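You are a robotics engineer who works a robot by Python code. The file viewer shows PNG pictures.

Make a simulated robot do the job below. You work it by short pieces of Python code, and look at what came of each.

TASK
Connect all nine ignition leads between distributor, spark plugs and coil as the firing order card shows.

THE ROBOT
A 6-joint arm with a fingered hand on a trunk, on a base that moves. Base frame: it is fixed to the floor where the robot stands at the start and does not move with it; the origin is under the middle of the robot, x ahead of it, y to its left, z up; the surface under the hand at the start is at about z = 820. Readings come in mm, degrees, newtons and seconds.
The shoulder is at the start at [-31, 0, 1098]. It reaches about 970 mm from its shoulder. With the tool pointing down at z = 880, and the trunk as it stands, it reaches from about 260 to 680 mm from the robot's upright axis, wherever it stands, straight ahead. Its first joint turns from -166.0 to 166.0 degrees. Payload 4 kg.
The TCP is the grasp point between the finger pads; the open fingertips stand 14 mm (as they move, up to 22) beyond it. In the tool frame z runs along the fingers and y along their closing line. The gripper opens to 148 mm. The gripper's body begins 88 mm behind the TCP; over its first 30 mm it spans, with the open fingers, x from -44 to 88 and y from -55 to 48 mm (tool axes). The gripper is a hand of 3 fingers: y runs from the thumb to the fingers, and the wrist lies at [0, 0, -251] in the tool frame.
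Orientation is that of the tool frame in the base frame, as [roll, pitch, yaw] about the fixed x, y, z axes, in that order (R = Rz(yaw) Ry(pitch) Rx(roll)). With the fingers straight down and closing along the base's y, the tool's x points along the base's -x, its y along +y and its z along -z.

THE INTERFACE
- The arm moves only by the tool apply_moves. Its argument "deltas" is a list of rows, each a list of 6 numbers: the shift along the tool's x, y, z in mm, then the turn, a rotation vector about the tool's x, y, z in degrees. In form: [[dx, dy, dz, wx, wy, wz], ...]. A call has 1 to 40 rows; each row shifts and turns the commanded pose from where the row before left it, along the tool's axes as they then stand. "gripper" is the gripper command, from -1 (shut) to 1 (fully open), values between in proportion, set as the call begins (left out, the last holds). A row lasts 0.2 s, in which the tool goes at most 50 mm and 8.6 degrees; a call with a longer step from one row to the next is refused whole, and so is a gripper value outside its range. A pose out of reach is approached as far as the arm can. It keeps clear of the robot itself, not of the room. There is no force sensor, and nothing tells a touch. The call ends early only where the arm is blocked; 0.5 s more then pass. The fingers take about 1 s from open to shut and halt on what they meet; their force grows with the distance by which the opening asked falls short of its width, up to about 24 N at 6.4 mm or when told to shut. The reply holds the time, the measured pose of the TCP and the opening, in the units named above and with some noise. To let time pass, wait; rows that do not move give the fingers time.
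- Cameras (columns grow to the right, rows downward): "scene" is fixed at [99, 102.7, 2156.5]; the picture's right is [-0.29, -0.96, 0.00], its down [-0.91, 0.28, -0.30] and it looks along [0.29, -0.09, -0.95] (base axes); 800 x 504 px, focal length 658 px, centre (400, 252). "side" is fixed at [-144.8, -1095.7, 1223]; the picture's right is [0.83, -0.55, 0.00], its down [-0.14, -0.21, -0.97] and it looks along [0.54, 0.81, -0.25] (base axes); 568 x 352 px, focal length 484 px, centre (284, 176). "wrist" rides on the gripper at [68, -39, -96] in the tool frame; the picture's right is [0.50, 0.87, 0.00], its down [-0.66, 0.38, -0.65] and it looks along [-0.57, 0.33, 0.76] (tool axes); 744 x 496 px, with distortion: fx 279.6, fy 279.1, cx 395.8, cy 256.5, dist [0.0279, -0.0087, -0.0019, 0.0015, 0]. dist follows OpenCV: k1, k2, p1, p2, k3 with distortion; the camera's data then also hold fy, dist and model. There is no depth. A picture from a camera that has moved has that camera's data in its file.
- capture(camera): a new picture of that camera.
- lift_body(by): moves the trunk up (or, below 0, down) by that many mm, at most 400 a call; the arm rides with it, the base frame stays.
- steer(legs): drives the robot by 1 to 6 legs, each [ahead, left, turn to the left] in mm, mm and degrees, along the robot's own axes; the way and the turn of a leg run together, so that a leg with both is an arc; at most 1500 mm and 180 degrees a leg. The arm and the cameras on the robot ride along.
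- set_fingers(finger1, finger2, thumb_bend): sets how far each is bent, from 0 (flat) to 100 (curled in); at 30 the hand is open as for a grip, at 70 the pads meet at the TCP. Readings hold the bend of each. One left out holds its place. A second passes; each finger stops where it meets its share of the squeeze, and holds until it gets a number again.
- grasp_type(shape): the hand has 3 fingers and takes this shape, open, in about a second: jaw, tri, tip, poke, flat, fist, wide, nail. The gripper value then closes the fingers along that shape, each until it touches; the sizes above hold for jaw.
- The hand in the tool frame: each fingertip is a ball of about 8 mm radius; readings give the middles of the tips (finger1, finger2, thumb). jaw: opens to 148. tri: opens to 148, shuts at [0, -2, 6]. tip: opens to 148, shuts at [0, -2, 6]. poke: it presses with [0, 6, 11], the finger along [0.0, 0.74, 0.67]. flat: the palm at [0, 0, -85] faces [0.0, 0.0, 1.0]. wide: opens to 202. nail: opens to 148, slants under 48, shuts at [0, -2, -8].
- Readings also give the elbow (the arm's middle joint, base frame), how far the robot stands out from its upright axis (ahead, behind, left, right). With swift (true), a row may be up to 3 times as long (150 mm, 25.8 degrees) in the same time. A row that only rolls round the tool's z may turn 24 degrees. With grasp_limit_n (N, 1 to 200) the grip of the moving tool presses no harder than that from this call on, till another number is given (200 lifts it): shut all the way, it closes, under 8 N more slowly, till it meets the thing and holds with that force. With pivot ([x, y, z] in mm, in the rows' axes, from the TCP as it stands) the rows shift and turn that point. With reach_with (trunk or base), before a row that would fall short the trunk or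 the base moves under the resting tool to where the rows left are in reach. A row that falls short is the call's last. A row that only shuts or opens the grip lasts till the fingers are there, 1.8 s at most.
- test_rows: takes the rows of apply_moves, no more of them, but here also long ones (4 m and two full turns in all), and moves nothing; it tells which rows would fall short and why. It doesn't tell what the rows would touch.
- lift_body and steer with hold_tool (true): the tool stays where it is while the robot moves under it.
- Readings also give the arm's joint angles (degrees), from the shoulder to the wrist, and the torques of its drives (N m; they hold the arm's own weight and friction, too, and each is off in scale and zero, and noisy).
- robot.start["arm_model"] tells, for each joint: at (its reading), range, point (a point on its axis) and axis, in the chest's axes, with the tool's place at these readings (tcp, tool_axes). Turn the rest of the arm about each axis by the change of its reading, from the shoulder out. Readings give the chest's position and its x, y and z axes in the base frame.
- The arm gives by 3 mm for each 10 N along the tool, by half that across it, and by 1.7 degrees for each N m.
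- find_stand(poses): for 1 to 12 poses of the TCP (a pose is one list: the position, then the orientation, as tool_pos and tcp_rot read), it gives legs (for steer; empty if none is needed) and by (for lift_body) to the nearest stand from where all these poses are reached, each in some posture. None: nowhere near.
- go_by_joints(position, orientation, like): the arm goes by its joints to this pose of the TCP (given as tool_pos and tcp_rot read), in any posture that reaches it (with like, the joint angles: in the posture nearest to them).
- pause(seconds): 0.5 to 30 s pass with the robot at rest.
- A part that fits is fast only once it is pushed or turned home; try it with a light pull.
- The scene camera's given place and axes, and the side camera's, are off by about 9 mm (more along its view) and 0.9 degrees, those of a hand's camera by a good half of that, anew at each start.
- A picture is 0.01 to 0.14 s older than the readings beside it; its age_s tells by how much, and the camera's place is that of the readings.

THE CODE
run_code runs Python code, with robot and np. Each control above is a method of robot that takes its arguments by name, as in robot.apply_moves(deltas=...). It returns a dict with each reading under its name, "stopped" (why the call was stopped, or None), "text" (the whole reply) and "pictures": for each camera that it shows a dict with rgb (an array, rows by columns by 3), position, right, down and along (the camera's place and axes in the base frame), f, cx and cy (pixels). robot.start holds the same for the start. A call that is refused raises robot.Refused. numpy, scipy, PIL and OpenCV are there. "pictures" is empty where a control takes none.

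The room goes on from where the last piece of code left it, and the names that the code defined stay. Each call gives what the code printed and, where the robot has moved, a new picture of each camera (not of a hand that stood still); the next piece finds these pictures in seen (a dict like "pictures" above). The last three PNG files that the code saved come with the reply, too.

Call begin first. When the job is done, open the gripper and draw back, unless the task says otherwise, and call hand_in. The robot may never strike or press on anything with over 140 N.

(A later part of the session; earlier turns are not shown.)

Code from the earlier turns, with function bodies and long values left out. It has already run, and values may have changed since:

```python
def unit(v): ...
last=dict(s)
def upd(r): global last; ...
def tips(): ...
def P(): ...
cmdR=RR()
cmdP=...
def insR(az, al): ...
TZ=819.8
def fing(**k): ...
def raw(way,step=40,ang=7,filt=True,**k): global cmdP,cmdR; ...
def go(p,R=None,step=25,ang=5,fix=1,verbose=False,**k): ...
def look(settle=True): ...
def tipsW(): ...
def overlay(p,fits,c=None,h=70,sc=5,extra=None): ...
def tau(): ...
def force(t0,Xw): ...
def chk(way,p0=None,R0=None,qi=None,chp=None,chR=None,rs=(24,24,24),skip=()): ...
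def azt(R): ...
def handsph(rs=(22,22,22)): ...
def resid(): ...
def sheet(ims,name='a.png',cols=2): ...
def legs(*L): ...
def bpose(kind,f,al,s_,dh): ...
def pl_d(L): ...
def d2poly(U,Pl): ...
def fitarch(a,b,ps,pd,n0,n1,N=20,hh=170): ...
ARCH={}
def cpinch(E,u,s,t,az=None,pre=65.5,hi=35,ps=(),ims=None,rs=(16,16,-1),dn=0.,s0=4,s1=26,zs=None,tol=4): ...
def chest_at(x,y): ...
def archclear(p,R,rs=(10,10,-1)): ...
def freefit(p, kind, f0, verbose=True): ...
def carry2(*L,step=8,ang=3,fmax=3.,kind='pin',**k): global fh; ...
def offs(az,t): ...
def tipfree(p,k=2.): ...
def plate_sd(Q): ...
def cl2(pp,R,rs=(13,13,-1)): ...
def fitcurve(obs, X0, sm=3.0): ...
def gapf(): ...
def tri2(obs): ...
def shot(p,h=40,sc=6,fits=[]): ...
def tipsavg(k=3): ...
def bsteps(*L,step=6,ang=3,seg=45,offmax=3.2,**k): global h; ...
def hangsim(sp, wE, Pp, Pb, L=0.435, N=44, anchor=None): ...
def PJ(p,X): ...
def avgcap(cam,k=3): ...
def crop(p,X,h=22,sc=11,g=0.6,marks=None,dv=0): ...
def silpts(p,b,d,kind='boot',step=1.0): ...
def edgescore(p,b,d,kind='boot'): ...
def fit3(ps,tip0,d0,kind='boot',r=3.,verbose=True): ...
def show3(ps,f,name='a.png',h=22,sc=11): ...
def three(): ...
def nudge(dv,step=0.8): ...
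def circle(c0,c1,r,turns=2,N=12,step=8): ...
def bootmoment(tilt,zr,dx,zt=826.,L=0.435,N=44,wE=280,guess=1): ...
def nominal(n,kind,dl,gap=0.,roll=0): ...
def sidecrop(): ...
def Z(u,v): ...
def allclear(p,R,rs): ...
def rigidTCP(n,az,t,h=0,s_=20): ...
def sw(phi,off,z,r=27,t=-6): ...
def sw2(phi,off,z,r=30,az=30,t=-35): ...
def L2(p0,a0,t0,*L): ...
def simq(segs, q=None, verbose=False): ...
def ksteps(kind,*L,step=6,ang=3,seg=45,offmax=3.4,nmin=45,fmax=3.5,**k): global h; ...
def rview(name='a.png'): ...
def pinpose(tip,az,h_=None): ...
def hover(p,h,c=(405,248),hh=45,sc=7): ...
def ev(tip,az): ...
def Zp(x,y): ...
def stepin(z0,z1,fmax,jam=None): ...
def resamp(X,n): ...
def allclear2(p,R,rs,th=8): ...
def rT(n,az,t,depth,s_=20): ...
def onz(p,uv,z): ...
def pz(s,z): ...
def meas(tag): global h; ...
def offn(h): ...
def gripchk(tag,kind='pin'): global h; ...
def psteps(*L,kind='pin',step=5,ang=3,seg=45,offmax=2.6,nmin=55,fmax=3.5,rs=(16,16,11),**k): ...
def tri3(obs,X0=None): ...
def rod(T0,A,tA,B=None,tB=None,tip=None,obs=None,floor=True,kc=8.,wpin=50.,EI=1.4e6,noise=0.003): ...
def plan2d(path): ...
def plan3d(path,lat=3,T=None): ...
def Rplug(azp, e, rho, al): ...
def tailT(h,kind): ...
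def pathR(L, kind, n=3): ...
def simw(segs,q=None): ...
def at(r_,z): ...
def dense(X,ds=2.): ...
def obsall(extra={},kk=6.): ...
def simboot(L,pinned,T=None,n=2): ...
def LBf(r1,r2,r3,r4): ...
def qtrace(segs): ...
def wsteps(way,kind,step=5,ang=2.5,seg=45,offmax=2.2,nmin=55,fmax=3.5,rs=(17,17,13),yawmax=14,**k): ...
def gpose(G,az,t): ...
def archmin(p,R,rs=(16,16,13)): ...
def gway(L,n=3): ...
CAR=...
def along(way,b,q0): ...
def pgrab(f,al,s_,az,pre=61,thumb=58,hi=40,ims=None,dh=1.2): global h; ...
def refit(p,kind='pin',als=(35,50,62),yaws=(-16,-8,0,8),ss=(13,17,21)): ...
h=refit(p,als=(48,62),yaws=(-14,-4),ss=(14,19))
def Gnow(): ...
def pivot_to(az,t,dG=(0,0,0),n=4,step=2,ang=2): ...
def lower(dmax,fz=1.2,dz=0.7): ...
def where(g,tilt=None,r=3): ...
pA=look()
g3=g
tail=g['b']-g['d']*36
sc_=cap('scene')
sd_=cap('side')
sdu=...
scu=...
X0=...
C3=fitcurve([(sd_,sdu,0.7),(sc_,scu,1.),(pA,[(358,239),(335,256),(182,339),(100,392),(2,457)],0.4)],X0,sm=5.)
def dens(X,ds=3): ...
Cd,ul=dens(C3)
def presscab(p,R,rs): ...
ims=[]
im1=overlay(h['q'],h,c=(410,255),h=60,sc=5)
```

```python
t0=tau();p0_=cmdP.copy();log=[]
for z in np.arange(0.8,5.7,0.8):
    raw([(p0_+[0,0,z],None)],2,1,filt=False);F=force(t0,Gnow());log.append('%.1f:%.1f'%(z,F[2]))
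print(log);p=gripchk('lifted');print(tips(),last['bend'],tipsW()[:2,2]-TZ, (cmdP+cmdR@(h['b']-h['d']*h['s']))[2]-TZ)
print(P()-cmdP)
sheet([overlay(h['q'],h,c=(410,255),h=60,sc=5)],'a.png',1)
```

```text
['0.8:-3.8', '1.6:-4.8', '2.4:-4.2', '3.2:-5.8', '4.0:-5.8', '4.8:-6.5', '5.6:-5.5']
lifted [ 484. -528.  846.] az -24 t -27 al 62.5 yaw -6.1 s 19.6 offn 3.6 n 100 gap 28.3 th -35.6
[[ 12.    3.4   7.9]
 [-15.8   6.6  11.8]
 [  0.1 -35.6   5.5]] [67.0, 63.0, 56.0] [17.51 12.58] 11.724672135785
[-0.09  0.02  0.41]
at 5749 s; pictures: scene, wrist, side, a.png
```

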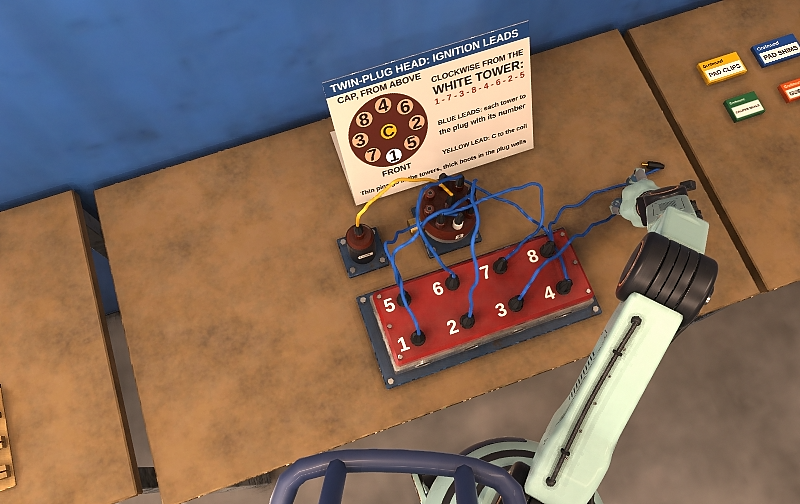

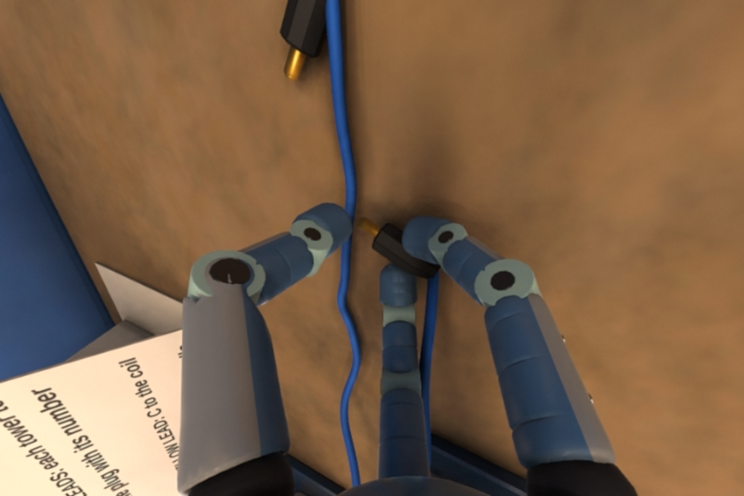

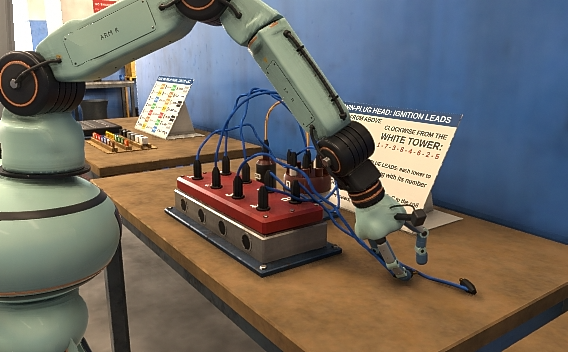

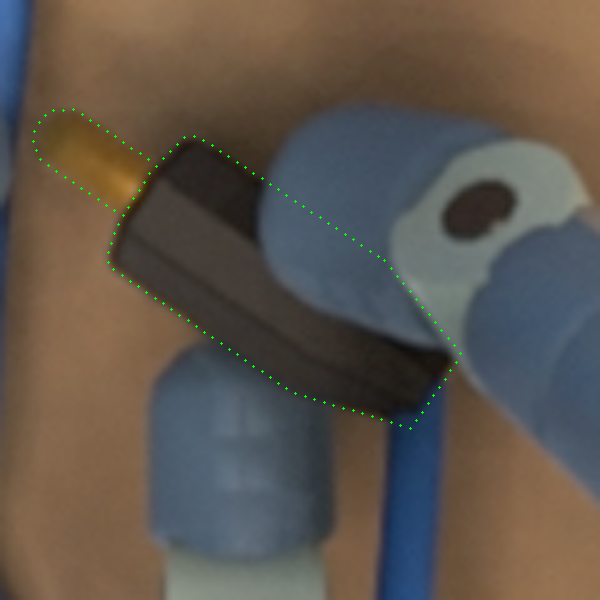

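```python
raw([(cmdP-[0,0,3.3],None)],1.5,1,filt=False)
fing(finger1=63.3,finger2=62.5);robot.pause(seconds=0.5)
gW=dict(b=cmdP+cmdR@h['b'],d=unit(cmdR@h['d']*[1,1,0]))
p,g=where(gW,0);print(tips())
sheet([overlay(p,g,c=(410,255),h=60,sc=5)],'a.png',1)
```

```text
bend [63.0, 65.0, 56.0] tips [[18.4, 6.7, 8.1], [-13.1, 6.9, 9.6], [0.1, -35.6, 5.5]]
fit [ 500.84 -538.43  827.15] [ 0.88 -0.47  0.  ] az -28.0 tilt 0.0 roll -6 130 168 0.15
s 22.3 lat 0.1 axis h 7.3 tips [13.33 10.11] gap 33.1 hand az -23.6
[[ 17.8   6.9   7.1]
 [-15.1   8.3  10. ]
 [  0.1 -35.6   5.5]]
at 5752 s; pictures: scene, wrist, side, a.png
```

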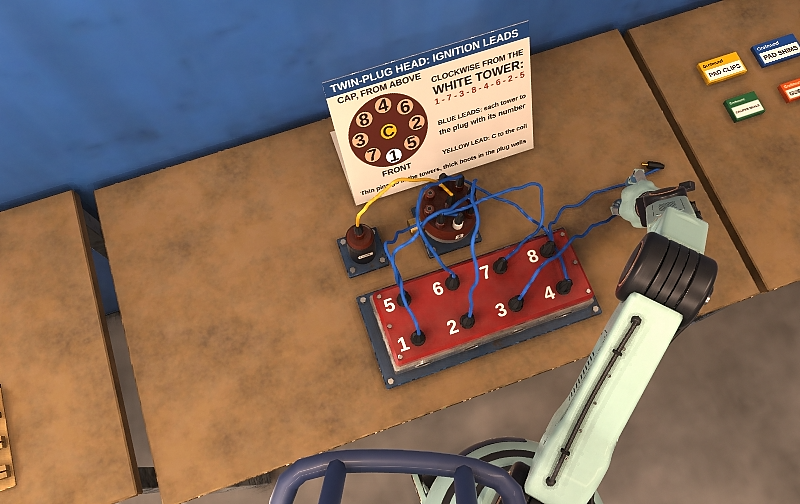

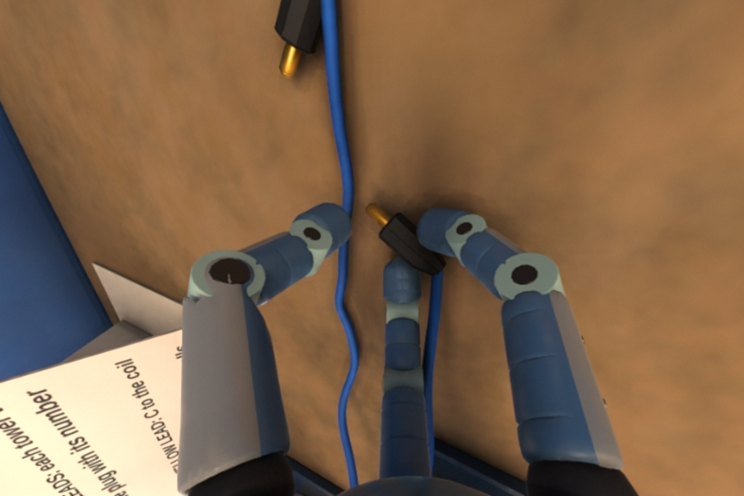

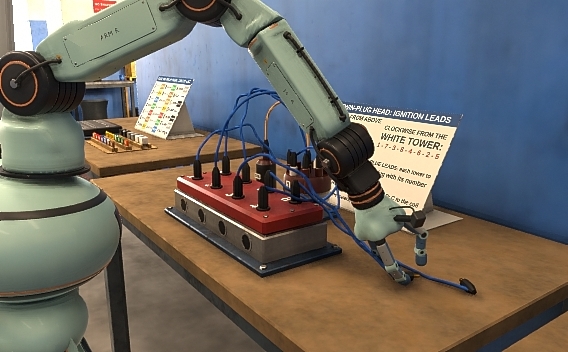

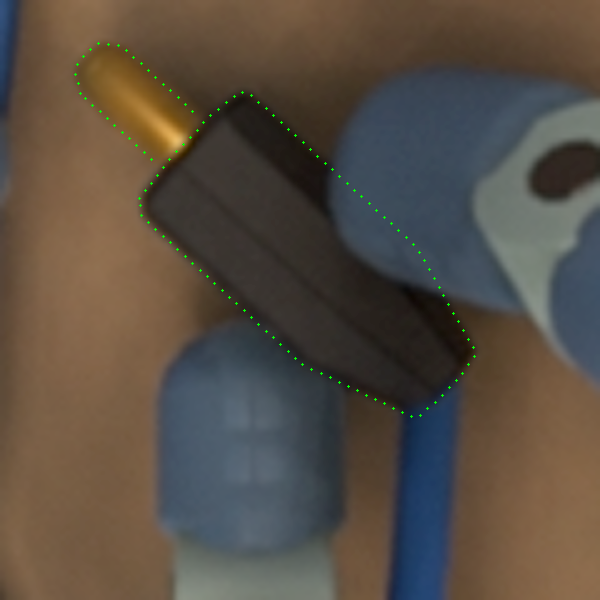

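```python
raw([(cmdP+[0,0,5],None)],2,1,filt=False)
fing(finger1=60,finger2=60);upd(robot.pause(seconds=1));print(tips())
fing(finger1=62.8,finger2=62.8);upd(robot.pause(seconds=0.5));print(tips())
p,g=where(g,0)
sheet([overlay(p,g,c=(410,255),h=60,sc=5)],'a.png',1)
```

```text
bend [60.0, 60.0, 56.0] tips [[23.3, 13.4, 5.7], [-22.6, 12.7, 6.1], [0.1, -35.6, 5.5]]
[[ 23.3  13.4   5.7]
 [-22.6  12.7   6.1]
 [  0.1 -35.6   5.5]]
bend [62.0, 62.0, 56.0] tips [[20.1, 11.1, 5.8], [-20.1, 10.8, 5.4], [0.1, -35.6, 5.5]]
[[ 20.1  11.1   5.8]
 [-20.1  10.8   5.4]
 [  0.1 -35.6   5.5]]
fit [ 497.51 -533.23  827.22] [ 0.95 -0.3  -0.  ] az -17.7 tilt -0.2 roll -2 126 161 0.15
s 21.3 lat 1.9 axis h 7.5 tips [17.58 18.08] gap 40.2 hand az -23.6
at 5758 s; pictures: scene, wrist, side, a.png
```

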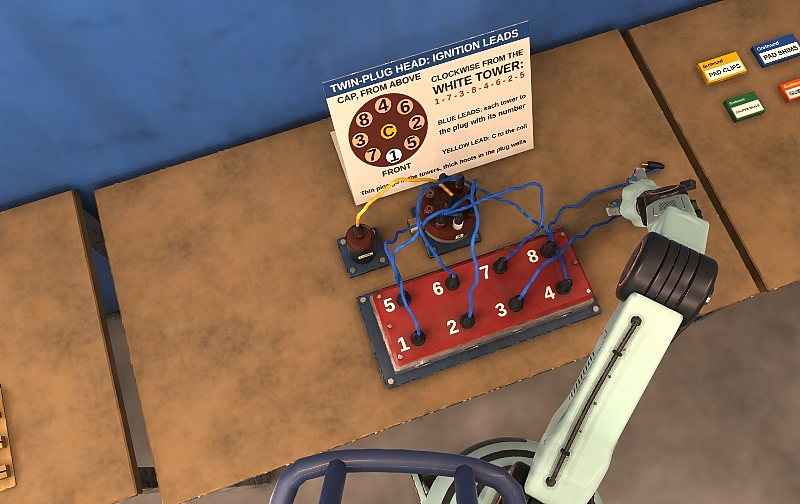

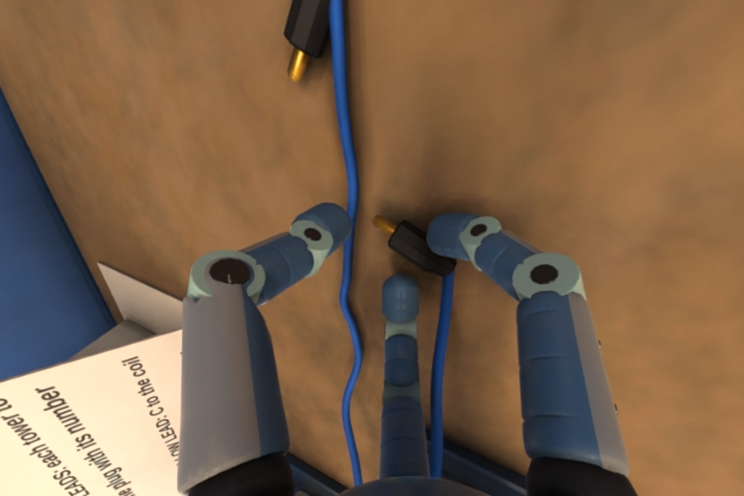

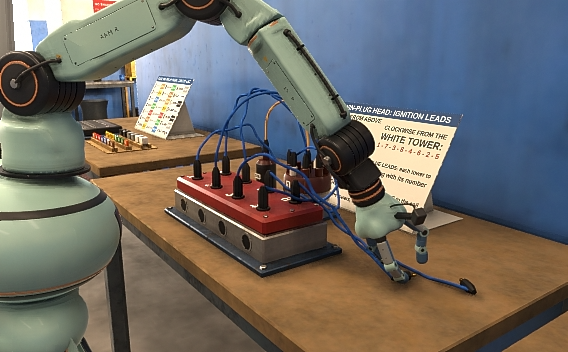

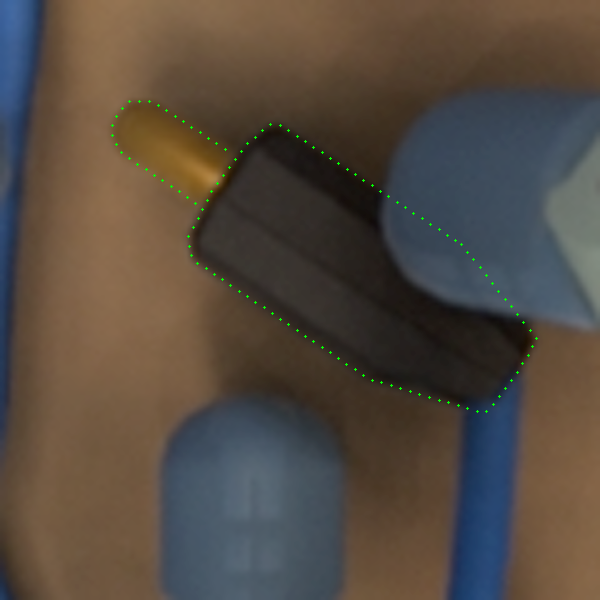

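```python
fing(finger1=63.8,finger2=63.8)
def lineup(g,s_,daz,t,z):
    dh=unit(g['d']*[1,1,0]);R=insR(np.degrees(np.arctan2(dh[1],dh[0]))+daz,t);Gt=tips()[:2].mean(0);Gt[0]=0
    G=g['b']-g['d']*s_;G[2]=TZ+z;return G-R@Gt,R
pp,Rp=lineup(g,20,2,-27,18);raw([(pp,Rp)],1.5,1.5,filt=False)
p,g=where(g,0)
pp,Rp=lineup(g,20,2,-27,12.5);raw([(pp,Rp)],1.5,1.5,filt=False)
F=lower(4.2,1.3,0.6)
p,g=where(g,0);print(tips())
sheet([overlay(p,g,c=(410,255),h=60,sc=5)],'a.png',1)
```

```text
bend [63.0, 63.0, 56.0] tips [[18.2, 9.6, 5.7], [-17.9, 10.1, 5.7], [0.1, -35.6, 5.5]]
fit [ 497.59 -534.21  827.55] [ 0.95 -0.31  0.  ] az -18.0 tilt 0.1 roll -1 116 164 0.15
s 20.4 lat 0.6 axis h 7.7 tips [18.11 17.89] gap 36.1 hand az -15.7
0.6:0.5 1.2:0.3 1.8:1.2 2.4:1.6 tips h [9.1 9.8]
fit [ 497.17 -534.72  826.89] [ 0.95 -0.31 -0.  ] az -18.0 tilt -0.2 roll -12 121 169 0.19
s 20.8 lat -0.8 axis h 7.2 tips [10.12  8.99] gap 36.1 hand az -16.0
[[ 19.4   9.8   5.7]
 [-16.6  12.3   5.7]
 [  0.1 -35.6   5.5]]
at 5765 s; pictures: scene, wrist, side, a.png
```

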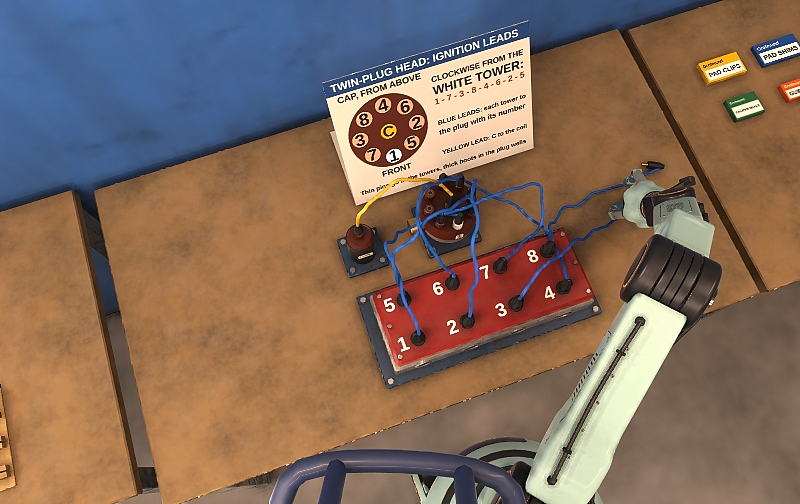

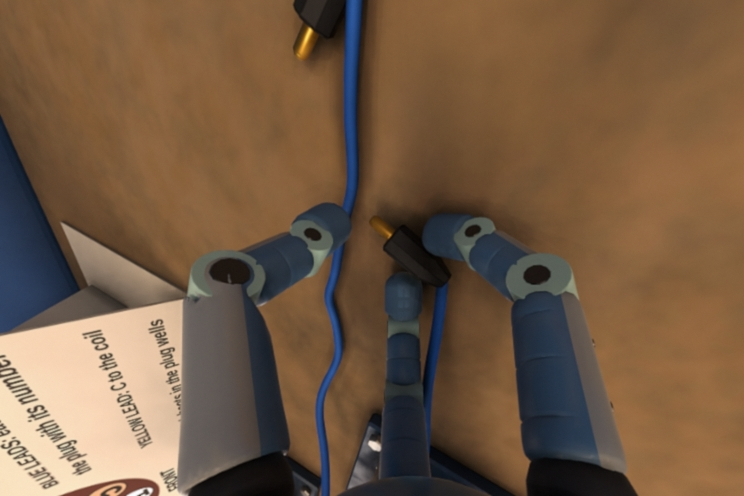

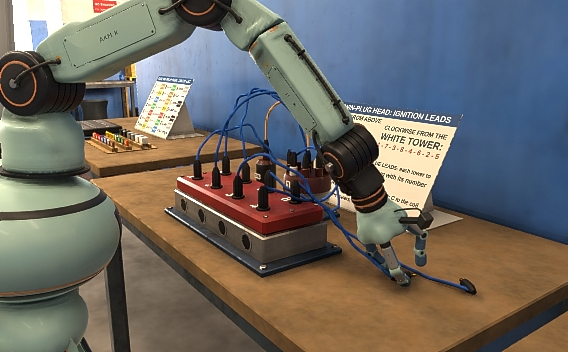

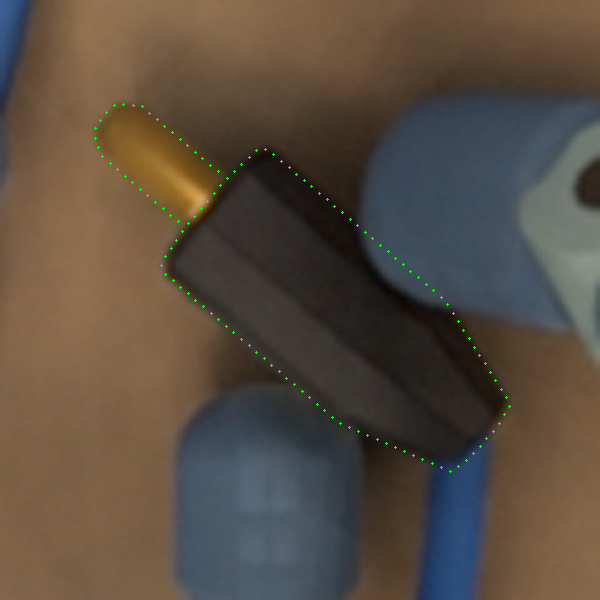

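```python
raw([(cmdP+[0,0,1.0],None)],1,1,filt=False);print(tips())
t0=tau();fing(finger1=70,finger2=70);print(force(t0,Gnow()))
h=dict(b=cmdR.T@(g['b']+g['d']*3-cmdP),F=cmdR.T@g['F']);p=gripchk('closed');print(tipsW()[:2,2]-TZ)
sheet([overlay(h['q'],h,c=(410,255),h=60,sc=5)],'a.png',1)
```

```text
[[ 17.5  11.3   5.9]
 [-18.7   7.    6. ]
 [  0.1 -35.6   5.5]]
bend [65.0, 64.0, 56.0] tips [[12.6, 5.4, 10.2], [-15.7, 8.4, 7.4], [0.1, -35.6, 5.5]]
[-0.52 -1.7   1.86]
closed [ 485. -530.  840.] az -16 t -27 al 62.5 yaw -12.0 s 20.9 offn 2.8 n 98 gap 28.6 th -35.6
[ 9.11 10.24]
at 5767 s; pictures: scene, wrist, side, a.png
```

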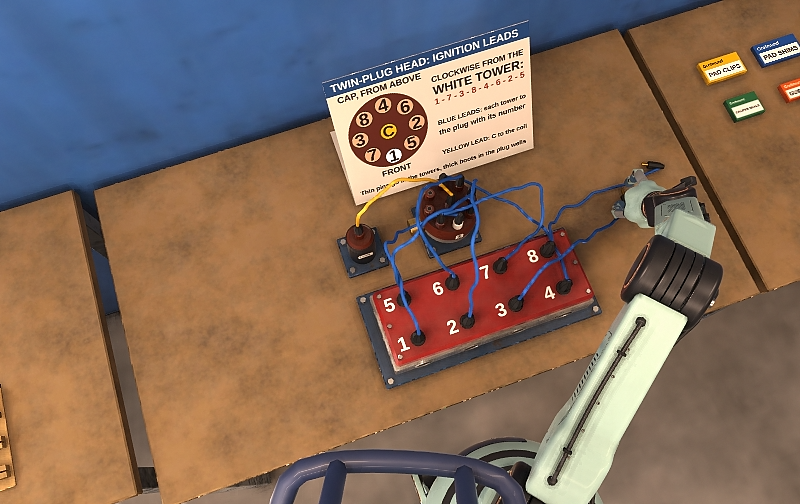

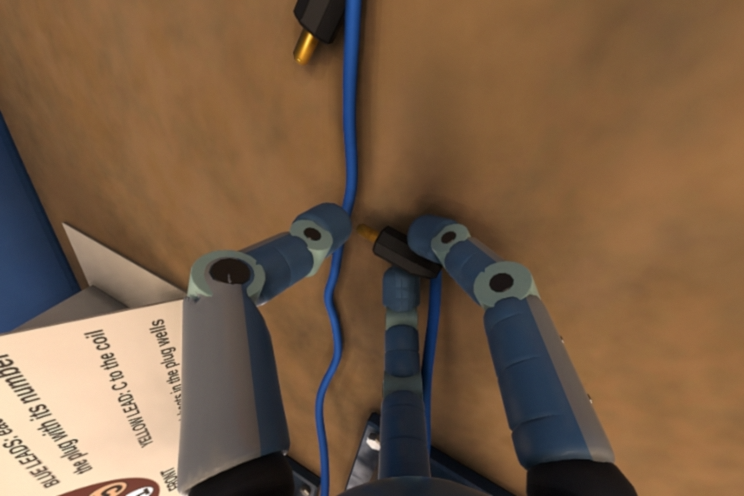

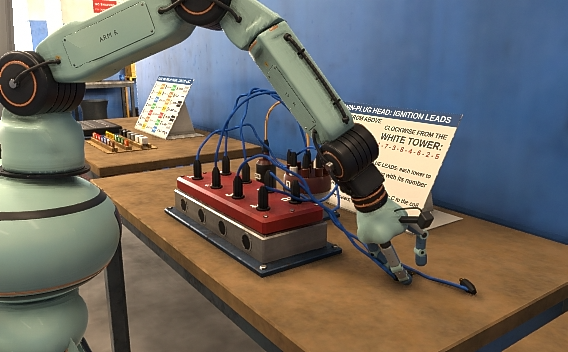

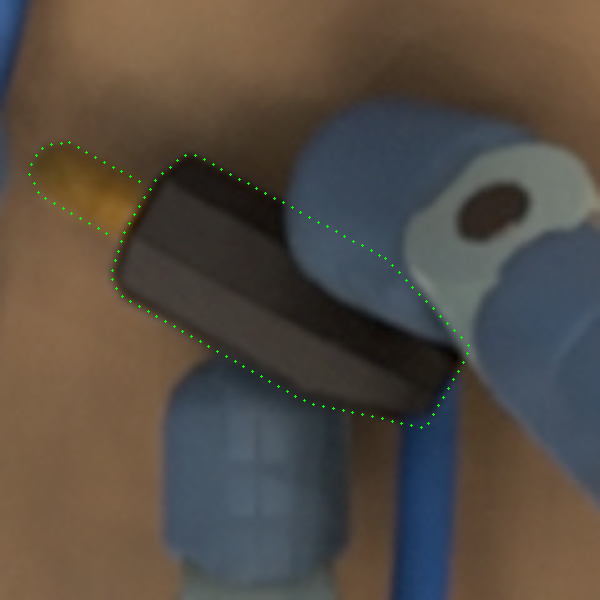

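```python
way=pivot_to(-12,-46,(0,0,2.0),n=5);print(chk(way,rs=(16,16,35)))
t0=tau()
for w in way: raw([w],2,2,filt=False);print('%.1f'%resid(),end=' ')
p=gripchk('pivoted');print(tips(),tipsW()[:2,2]-TZ)
im1=overlay(h['q'],h,c=(410,255),h=60,sc=5)
lower(3.0,2.5,0.6);p=gripchk('pressed');print(tips(),last['bend'])
sheet([im1,overlay(h['q'],h,c=(410,255),h=60,sc=5)],'a.png',2)
```

```text
{'q': [52.0, 60.0, 0.0, 91.0, 111.0, 33.0, 38.0], 'margin': 53.4, 'err': 0.0, 'jump': 17.5, 'clear': [(3.9, 'table', 'finger'), (92.2, 'head', 'finger'), (129.9, 'plug w4', 'wrist')]}
2.6 2.3 1.0 1.7 1.6 pivoted [ 481. -529.  843.] az -12 t -46 al 52.6 yaw -12.8 s 20.9 offn 2.3 n 102 gap 28.2 th -35.6
[[ 12.    5.2   9.2]
 [-15.9   9.    8.2]
 [  0.1 -35.6   5.5]] [12.62 10.58]
0.6:0.4 1.2:0.4 1.8:1.2 2.4:1.4 3.0:3.9 tips h [9.6 8.9]
pressed [ 481. -529.  840.] az -12 t -46 al 52.3 yaw -11.5 s 20.8 offn 1.8 n 102 gap 28.3 th -35.6
[[ 12.    5.2   9.2]
 [-16.1   7.7   7.7]
 [  0.1 -35.6   5.5]] [66.0, 64.0, 56.0]
at 5773 s; pictures: scene, wrist, side, a.png
```

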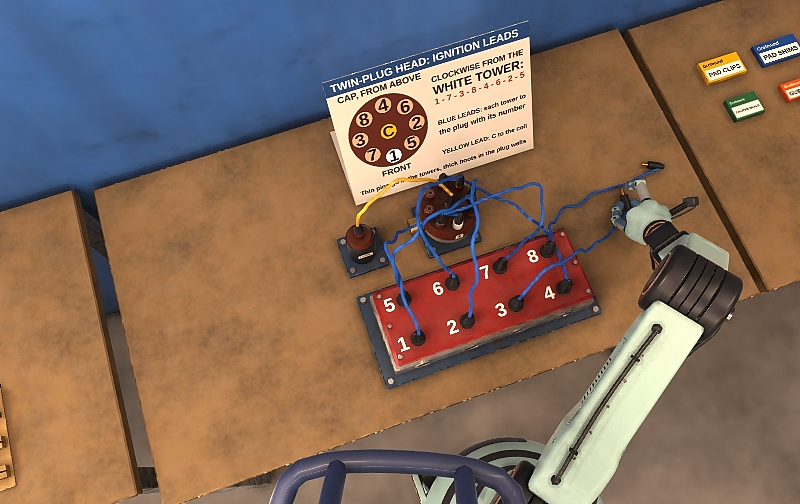

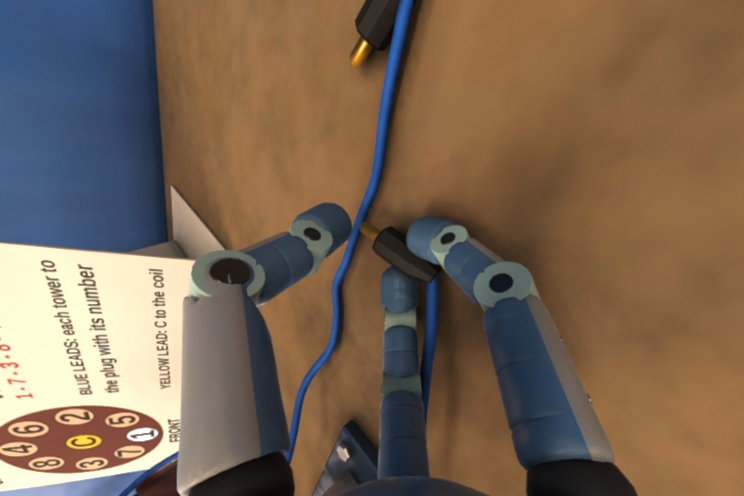

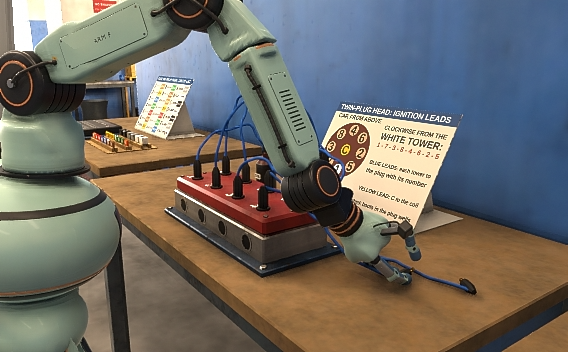

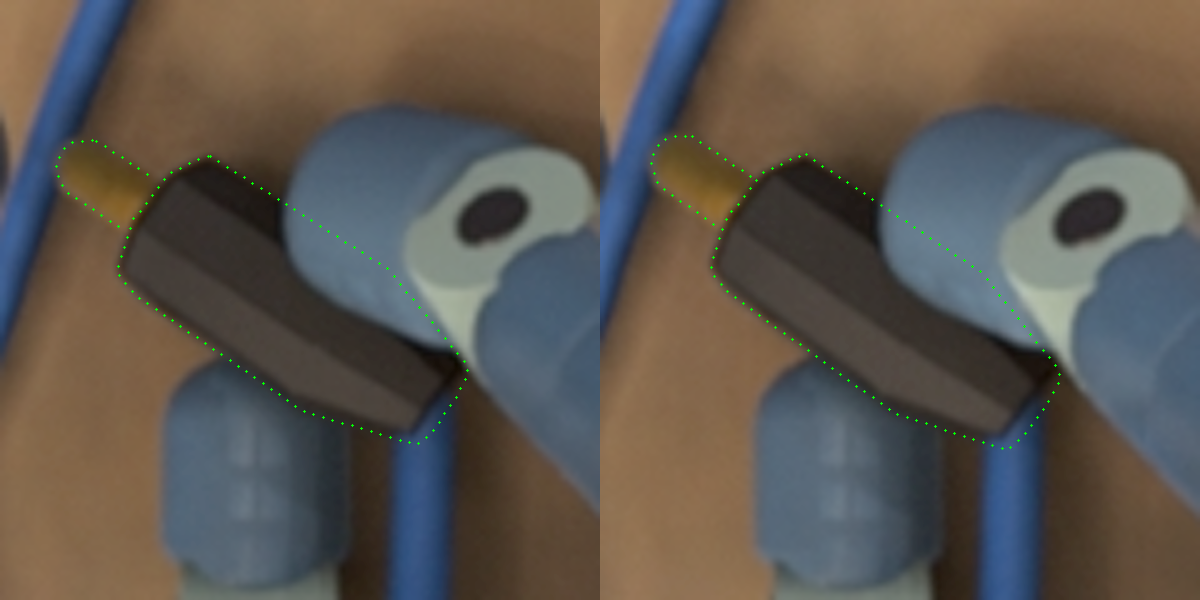

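```python
raw([(cmdP+[0,0,1.3],None)],1,1,filt=False)
fing(finger1=70,finger2=70);p=gripchk('recmd');print(tips(),tipsW()[:2,2]-TZ)
sheet([overlay(h['q'],h,c=(410,255),h=60,sc=5)],'a.png',1)
```

```text
bend [65.0, 65.0, 56.0] tips [[13.7, 6.1, 9.4], [-14.1, 5.6, 9.0], [0.1, -35.6, 5.5]]
recmd [ 481. -529.  841.] az -12 t -46 al 53.9 yaw -0.6 s 20.8 offn 1.9 n 115 gap 27.8 th -35.6
[[ 13.7   6.1   9.4]
 [-14.1   5.6   9. ]
 [  0.1 -35.6   5.5]] [10.14 10.77]
at 5774 s; pictures: scene, wrist, side, a.png
```

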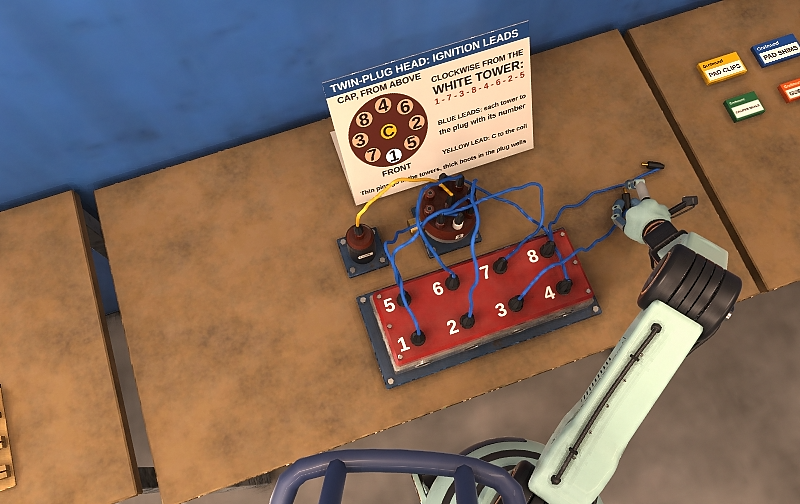

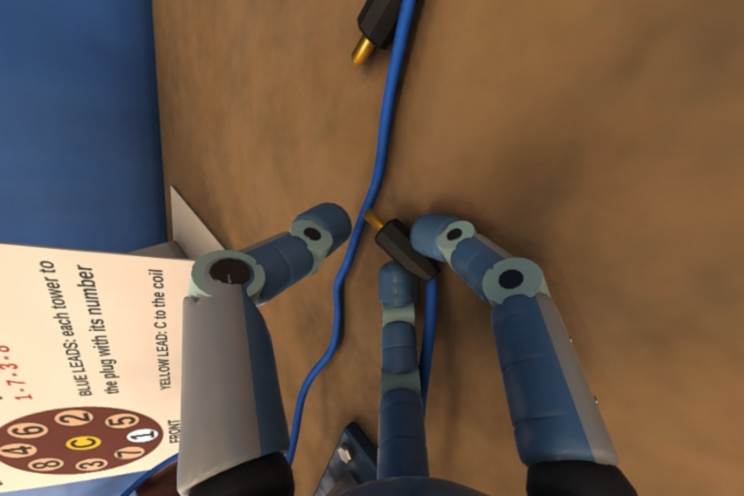

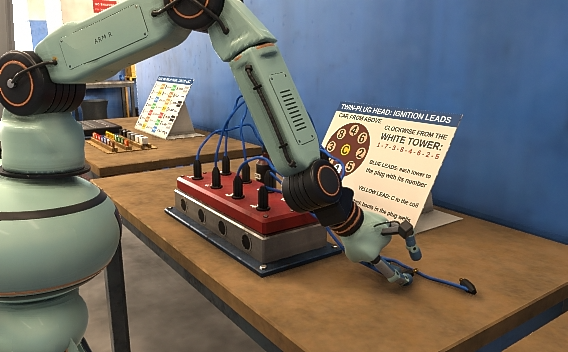

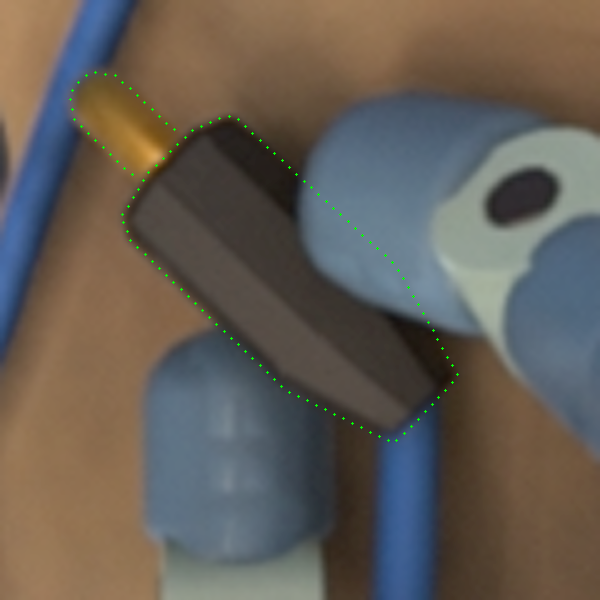

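```python
lower(2.6,3.5,0.65);p=gripchk('pressed');print(tips())
raw([(cmdP+[0,0,10],None)],2,1);p=gripchk('lifted');print(tips())
sheet([overlay(h['q'],h,c=(410,255),h=60,sc=5)],'a.png',1)
```

```text
0.7:-0.7 1.3:0.0 2.0:1.3 2.6:2.3 tips h [9.8 9.9]
pressed [ 481. -529.  838.] az -12 t -46 al 53.9 yaw -1.1 s 21.0 offn 2.6 n 114 gap 27.7 th -35.6
[[ 13.3   3.8   8.5]
 [-14.4   4.3   7.9]
 [  0.1 -35.6   5.5]]
lifted [ 481. -528.  848.] az -12 t -46 al 55.2 yaw -1.7 s 20.4 offn 1.1 n 115 gap 28.0 th -35.6
[[ 14.7   3.6   7.8]
 [-13.2   6.3   8.8]
 [  0.1 -35.6   5.5]]
at 5777 s; pictures: scene, wrist, side, a.png
```

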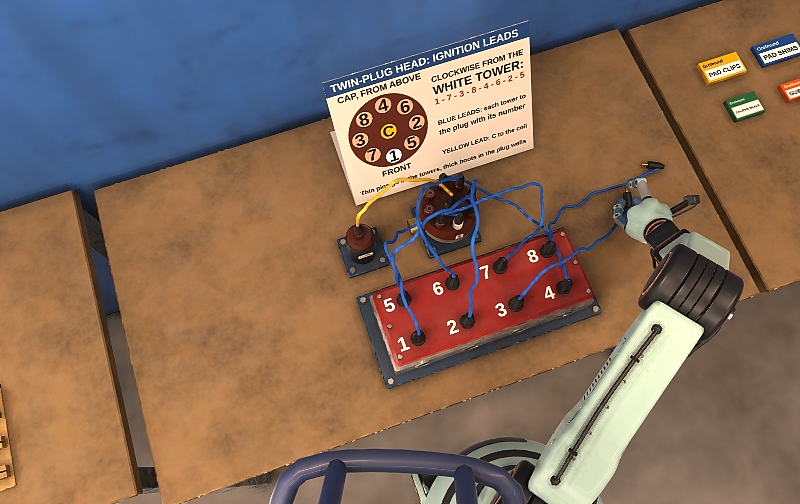

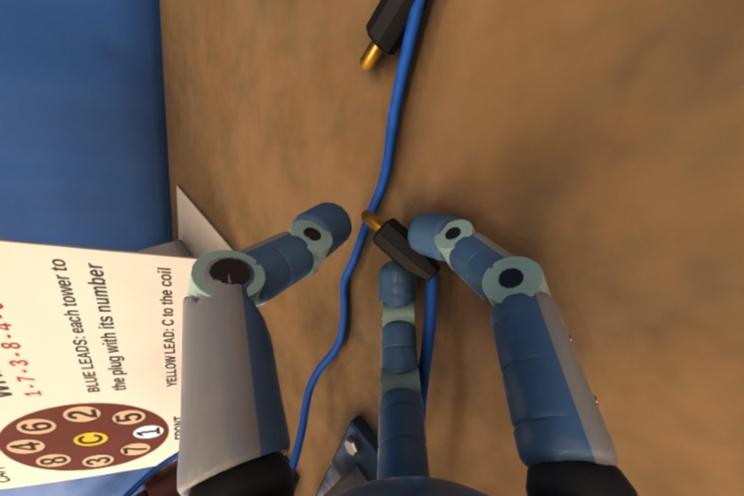

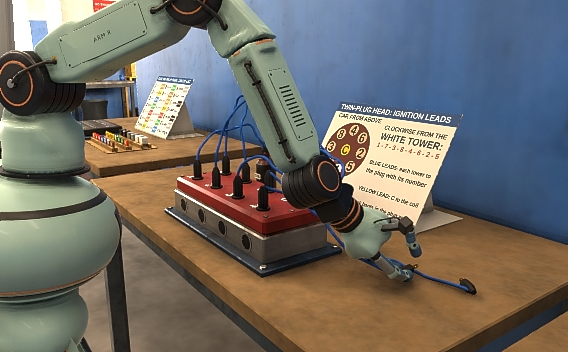

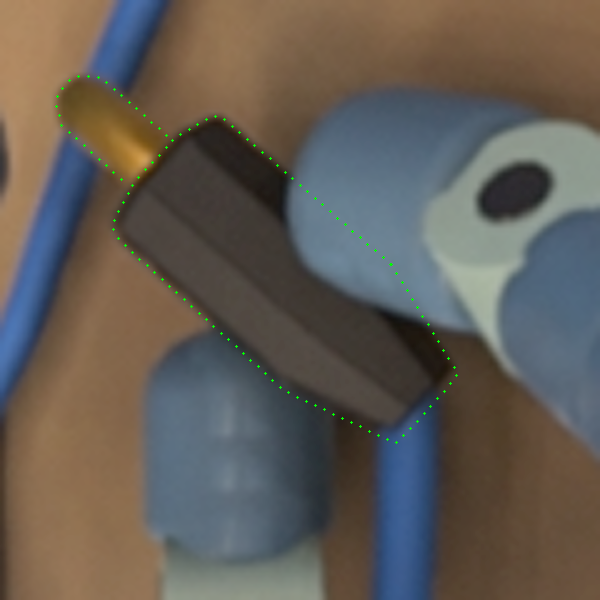

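```python
ims=[]
for tb in (62,64.5,66):
    fing(thumb_bend=tb);p=gripchk('th %s'%tb);ims.append(overlay(h['q'],h,c=(400,255),h=60,sc=4))
    if offn(h)>2.6 or h['s']<18.5: break
sheet(ims,'a.png',3);print(CAR)
```

```text
bend [65.0, 66.0, 63.0] tips [[16.9, 5.0, 8.3], [-12.4, 4.9, 8.5], [0.0, -22.2, 5.7]]
th 62 [ 481. -528.  848.] az -12 t -46 al 57.0 yaw 0.8 s 20.0 offn 1.2 n 117 gap 29.3 th -22.2
bend [64.0, 67.0, 64.0] tips [[18.0, 6.3, 7.0], [-10.1, 2.5, 9.2], [-0.6, -20.2, 5.5]]
th 64.5 [ 481. -528.  848.] az -12 t -46 al 59.0 yaw 10.7 s 20.3 offn 1.6 n 116 gap 28.4 th -20.2
bend [63.0, 69.0, 66.0] tips [[18.9, 7.6, 6.6], [-7.8, 0.3, 10.0], [-0.6, -16.5, 6.2]]
th 66 [ 481. -528.  848.] az -12 t -46 al 56.4 yaw 20.5 s 19.8 offn -3.3 n 64 gap 27.9 th -16.5
[(array([ 432.21, -547.54,  827.01]), -19, -45), ((445, -515, 930), -12, -38), ((495, -430, 1050), 3, -18), ((560, -360, 1090), 28, 6), ((595, -300, 1095), 45, 22), ((610, -220, 1090), 66, 40), ((616, -160, 1080), 72, 48), ((616, -112, 1060), 70, 50), ((606, -86, 1025), 68, 50), ((588, -76, 1002), 66, 50), ((568, -80, 995), 65, 50), ((550, -94, 992), 64, 50), ((550, -94, 970), 64, 50)]
at 5780 s; pictures: scene, wrist, side, a.png
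```

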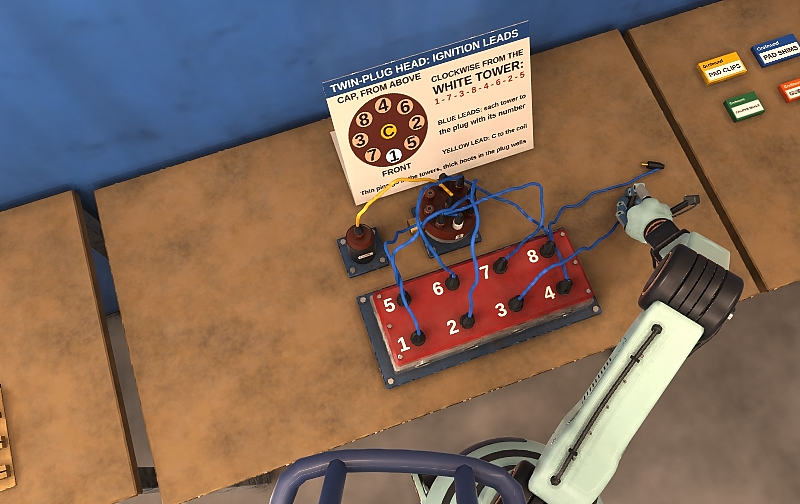

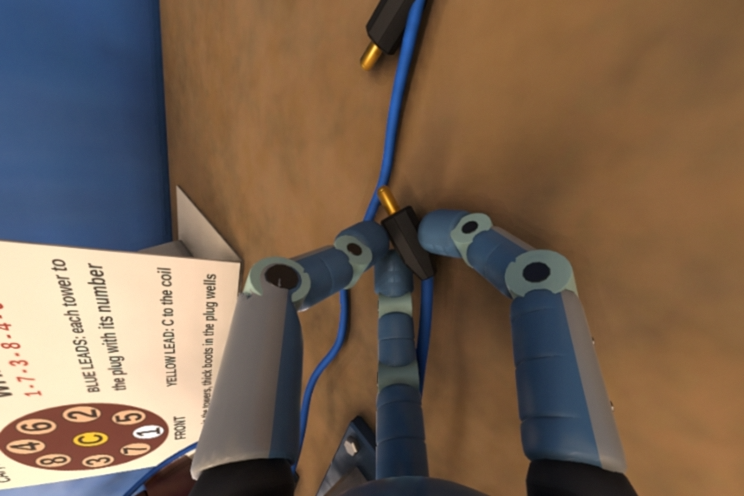

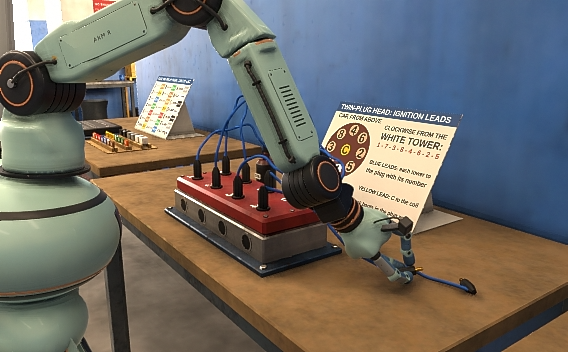

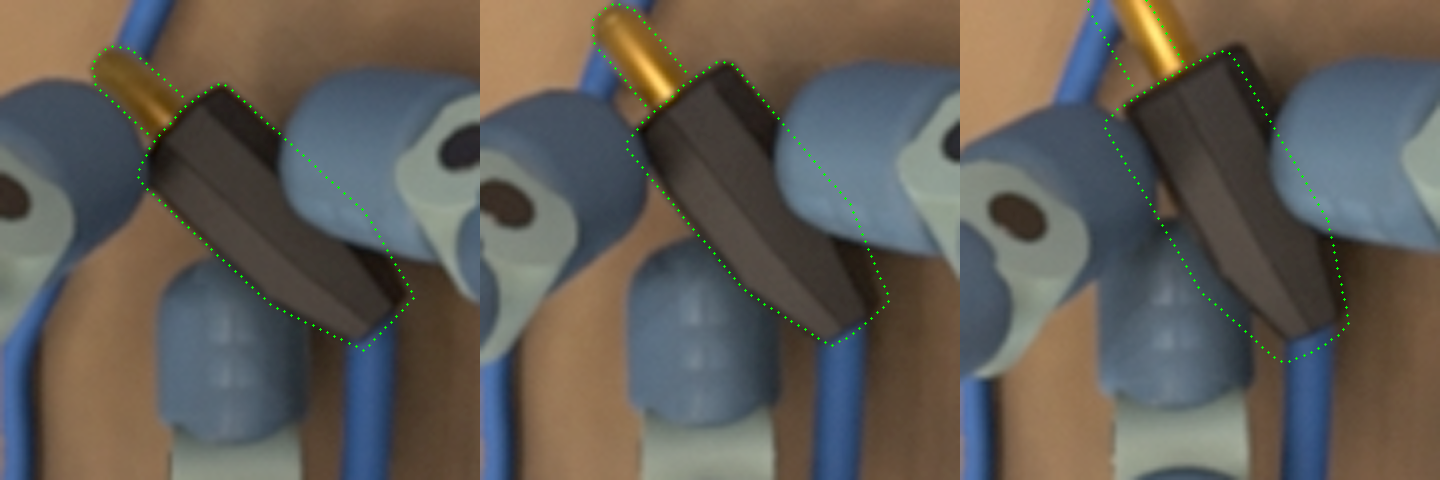

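```python
raw([(cmdP-[0,0,5],None)],2,1)
fing(finger1=70,finger2=70,thumb_bend=60)
p=look(False);h=refit(p,als=(55,),yaws=(0,12,22),ss=(20,));p=gripchk('recmd');print(tips(),tipsW()[:2,2]-TZ)
sheet([overlay(h['q'],h,c=(410,255),h=60,sc=5)],'a.png',1)
```

```text
bend [64.0, 63.0, 60.0] tips [[14.4, 9.5, 9.6], [-15.3, 13.4, 9.2], [-0.3, -27.4, 5.8]]
recmd [ 481. -529.  843.] az -12 t -46 al 48.3 yaw -10.2 s 20.8 offn 1.1 n 91 gap 30.0 th -27.4
[[ 14.4   9.5   9.6]
 [-15.3  13.4   9.2]
 [ -0.3 -27.4   5.8]] [9.76 7.22]
at 5782 s; pictures: scene, wrist, side, a.png
```

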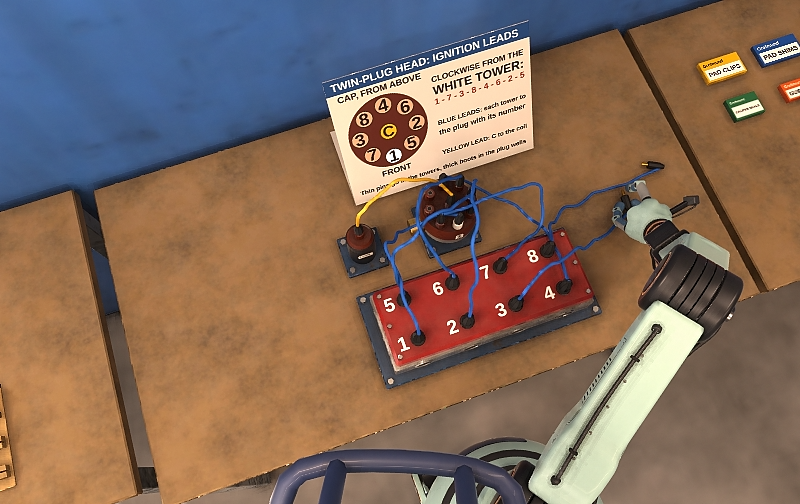

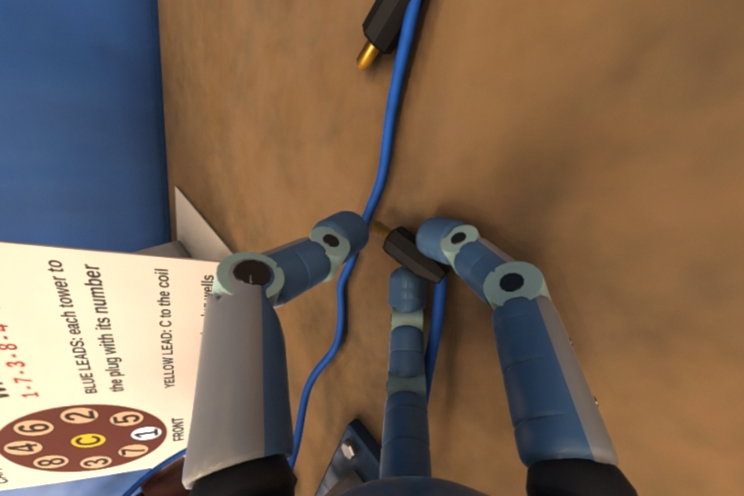

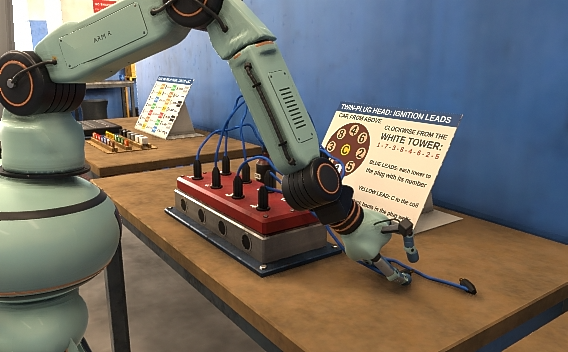

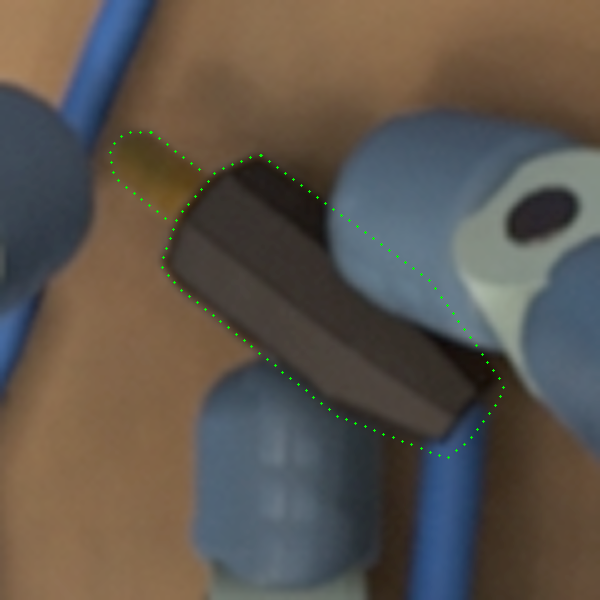

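```python
raw([(cmdP+[0,0,3],None)],1.5,1)
for i in range(3):
    upd(robot.pause(seconds=0.5));print(tips().tolist(),last['bend'])
p=gripchk('rest')
sheet([overlay(h['q'],h,c=(410,255),h=60,sc=5)],'a.png',1)
```

```text
[[12.2, 10.6, 10.4], [-15.8, 13.9, 9.3], [-0.3, -27.4, 5.8]] [64.0, 62.0, 60.0]
[[12.2, 10.6, 10.4], [-15.8, 13.9, 9.3], [-0.3, -27.4, 5.8]] [64.0, 62.0, 60.0]
[[12.2, 10.6, 10.4], [-15.8, 13.9, 9.3], [-0.3, -27.4, 5.8]] [64.0, 62.0, 60.0]
rest [ 480. -528.  846.] az -12 t -46 al 49.2 yaw -9.7 s 20.9 offn 2.1 n 95 gap 28.2 th -27.4
at 5784 s; pictures: scene, wrist, side, a.png
```

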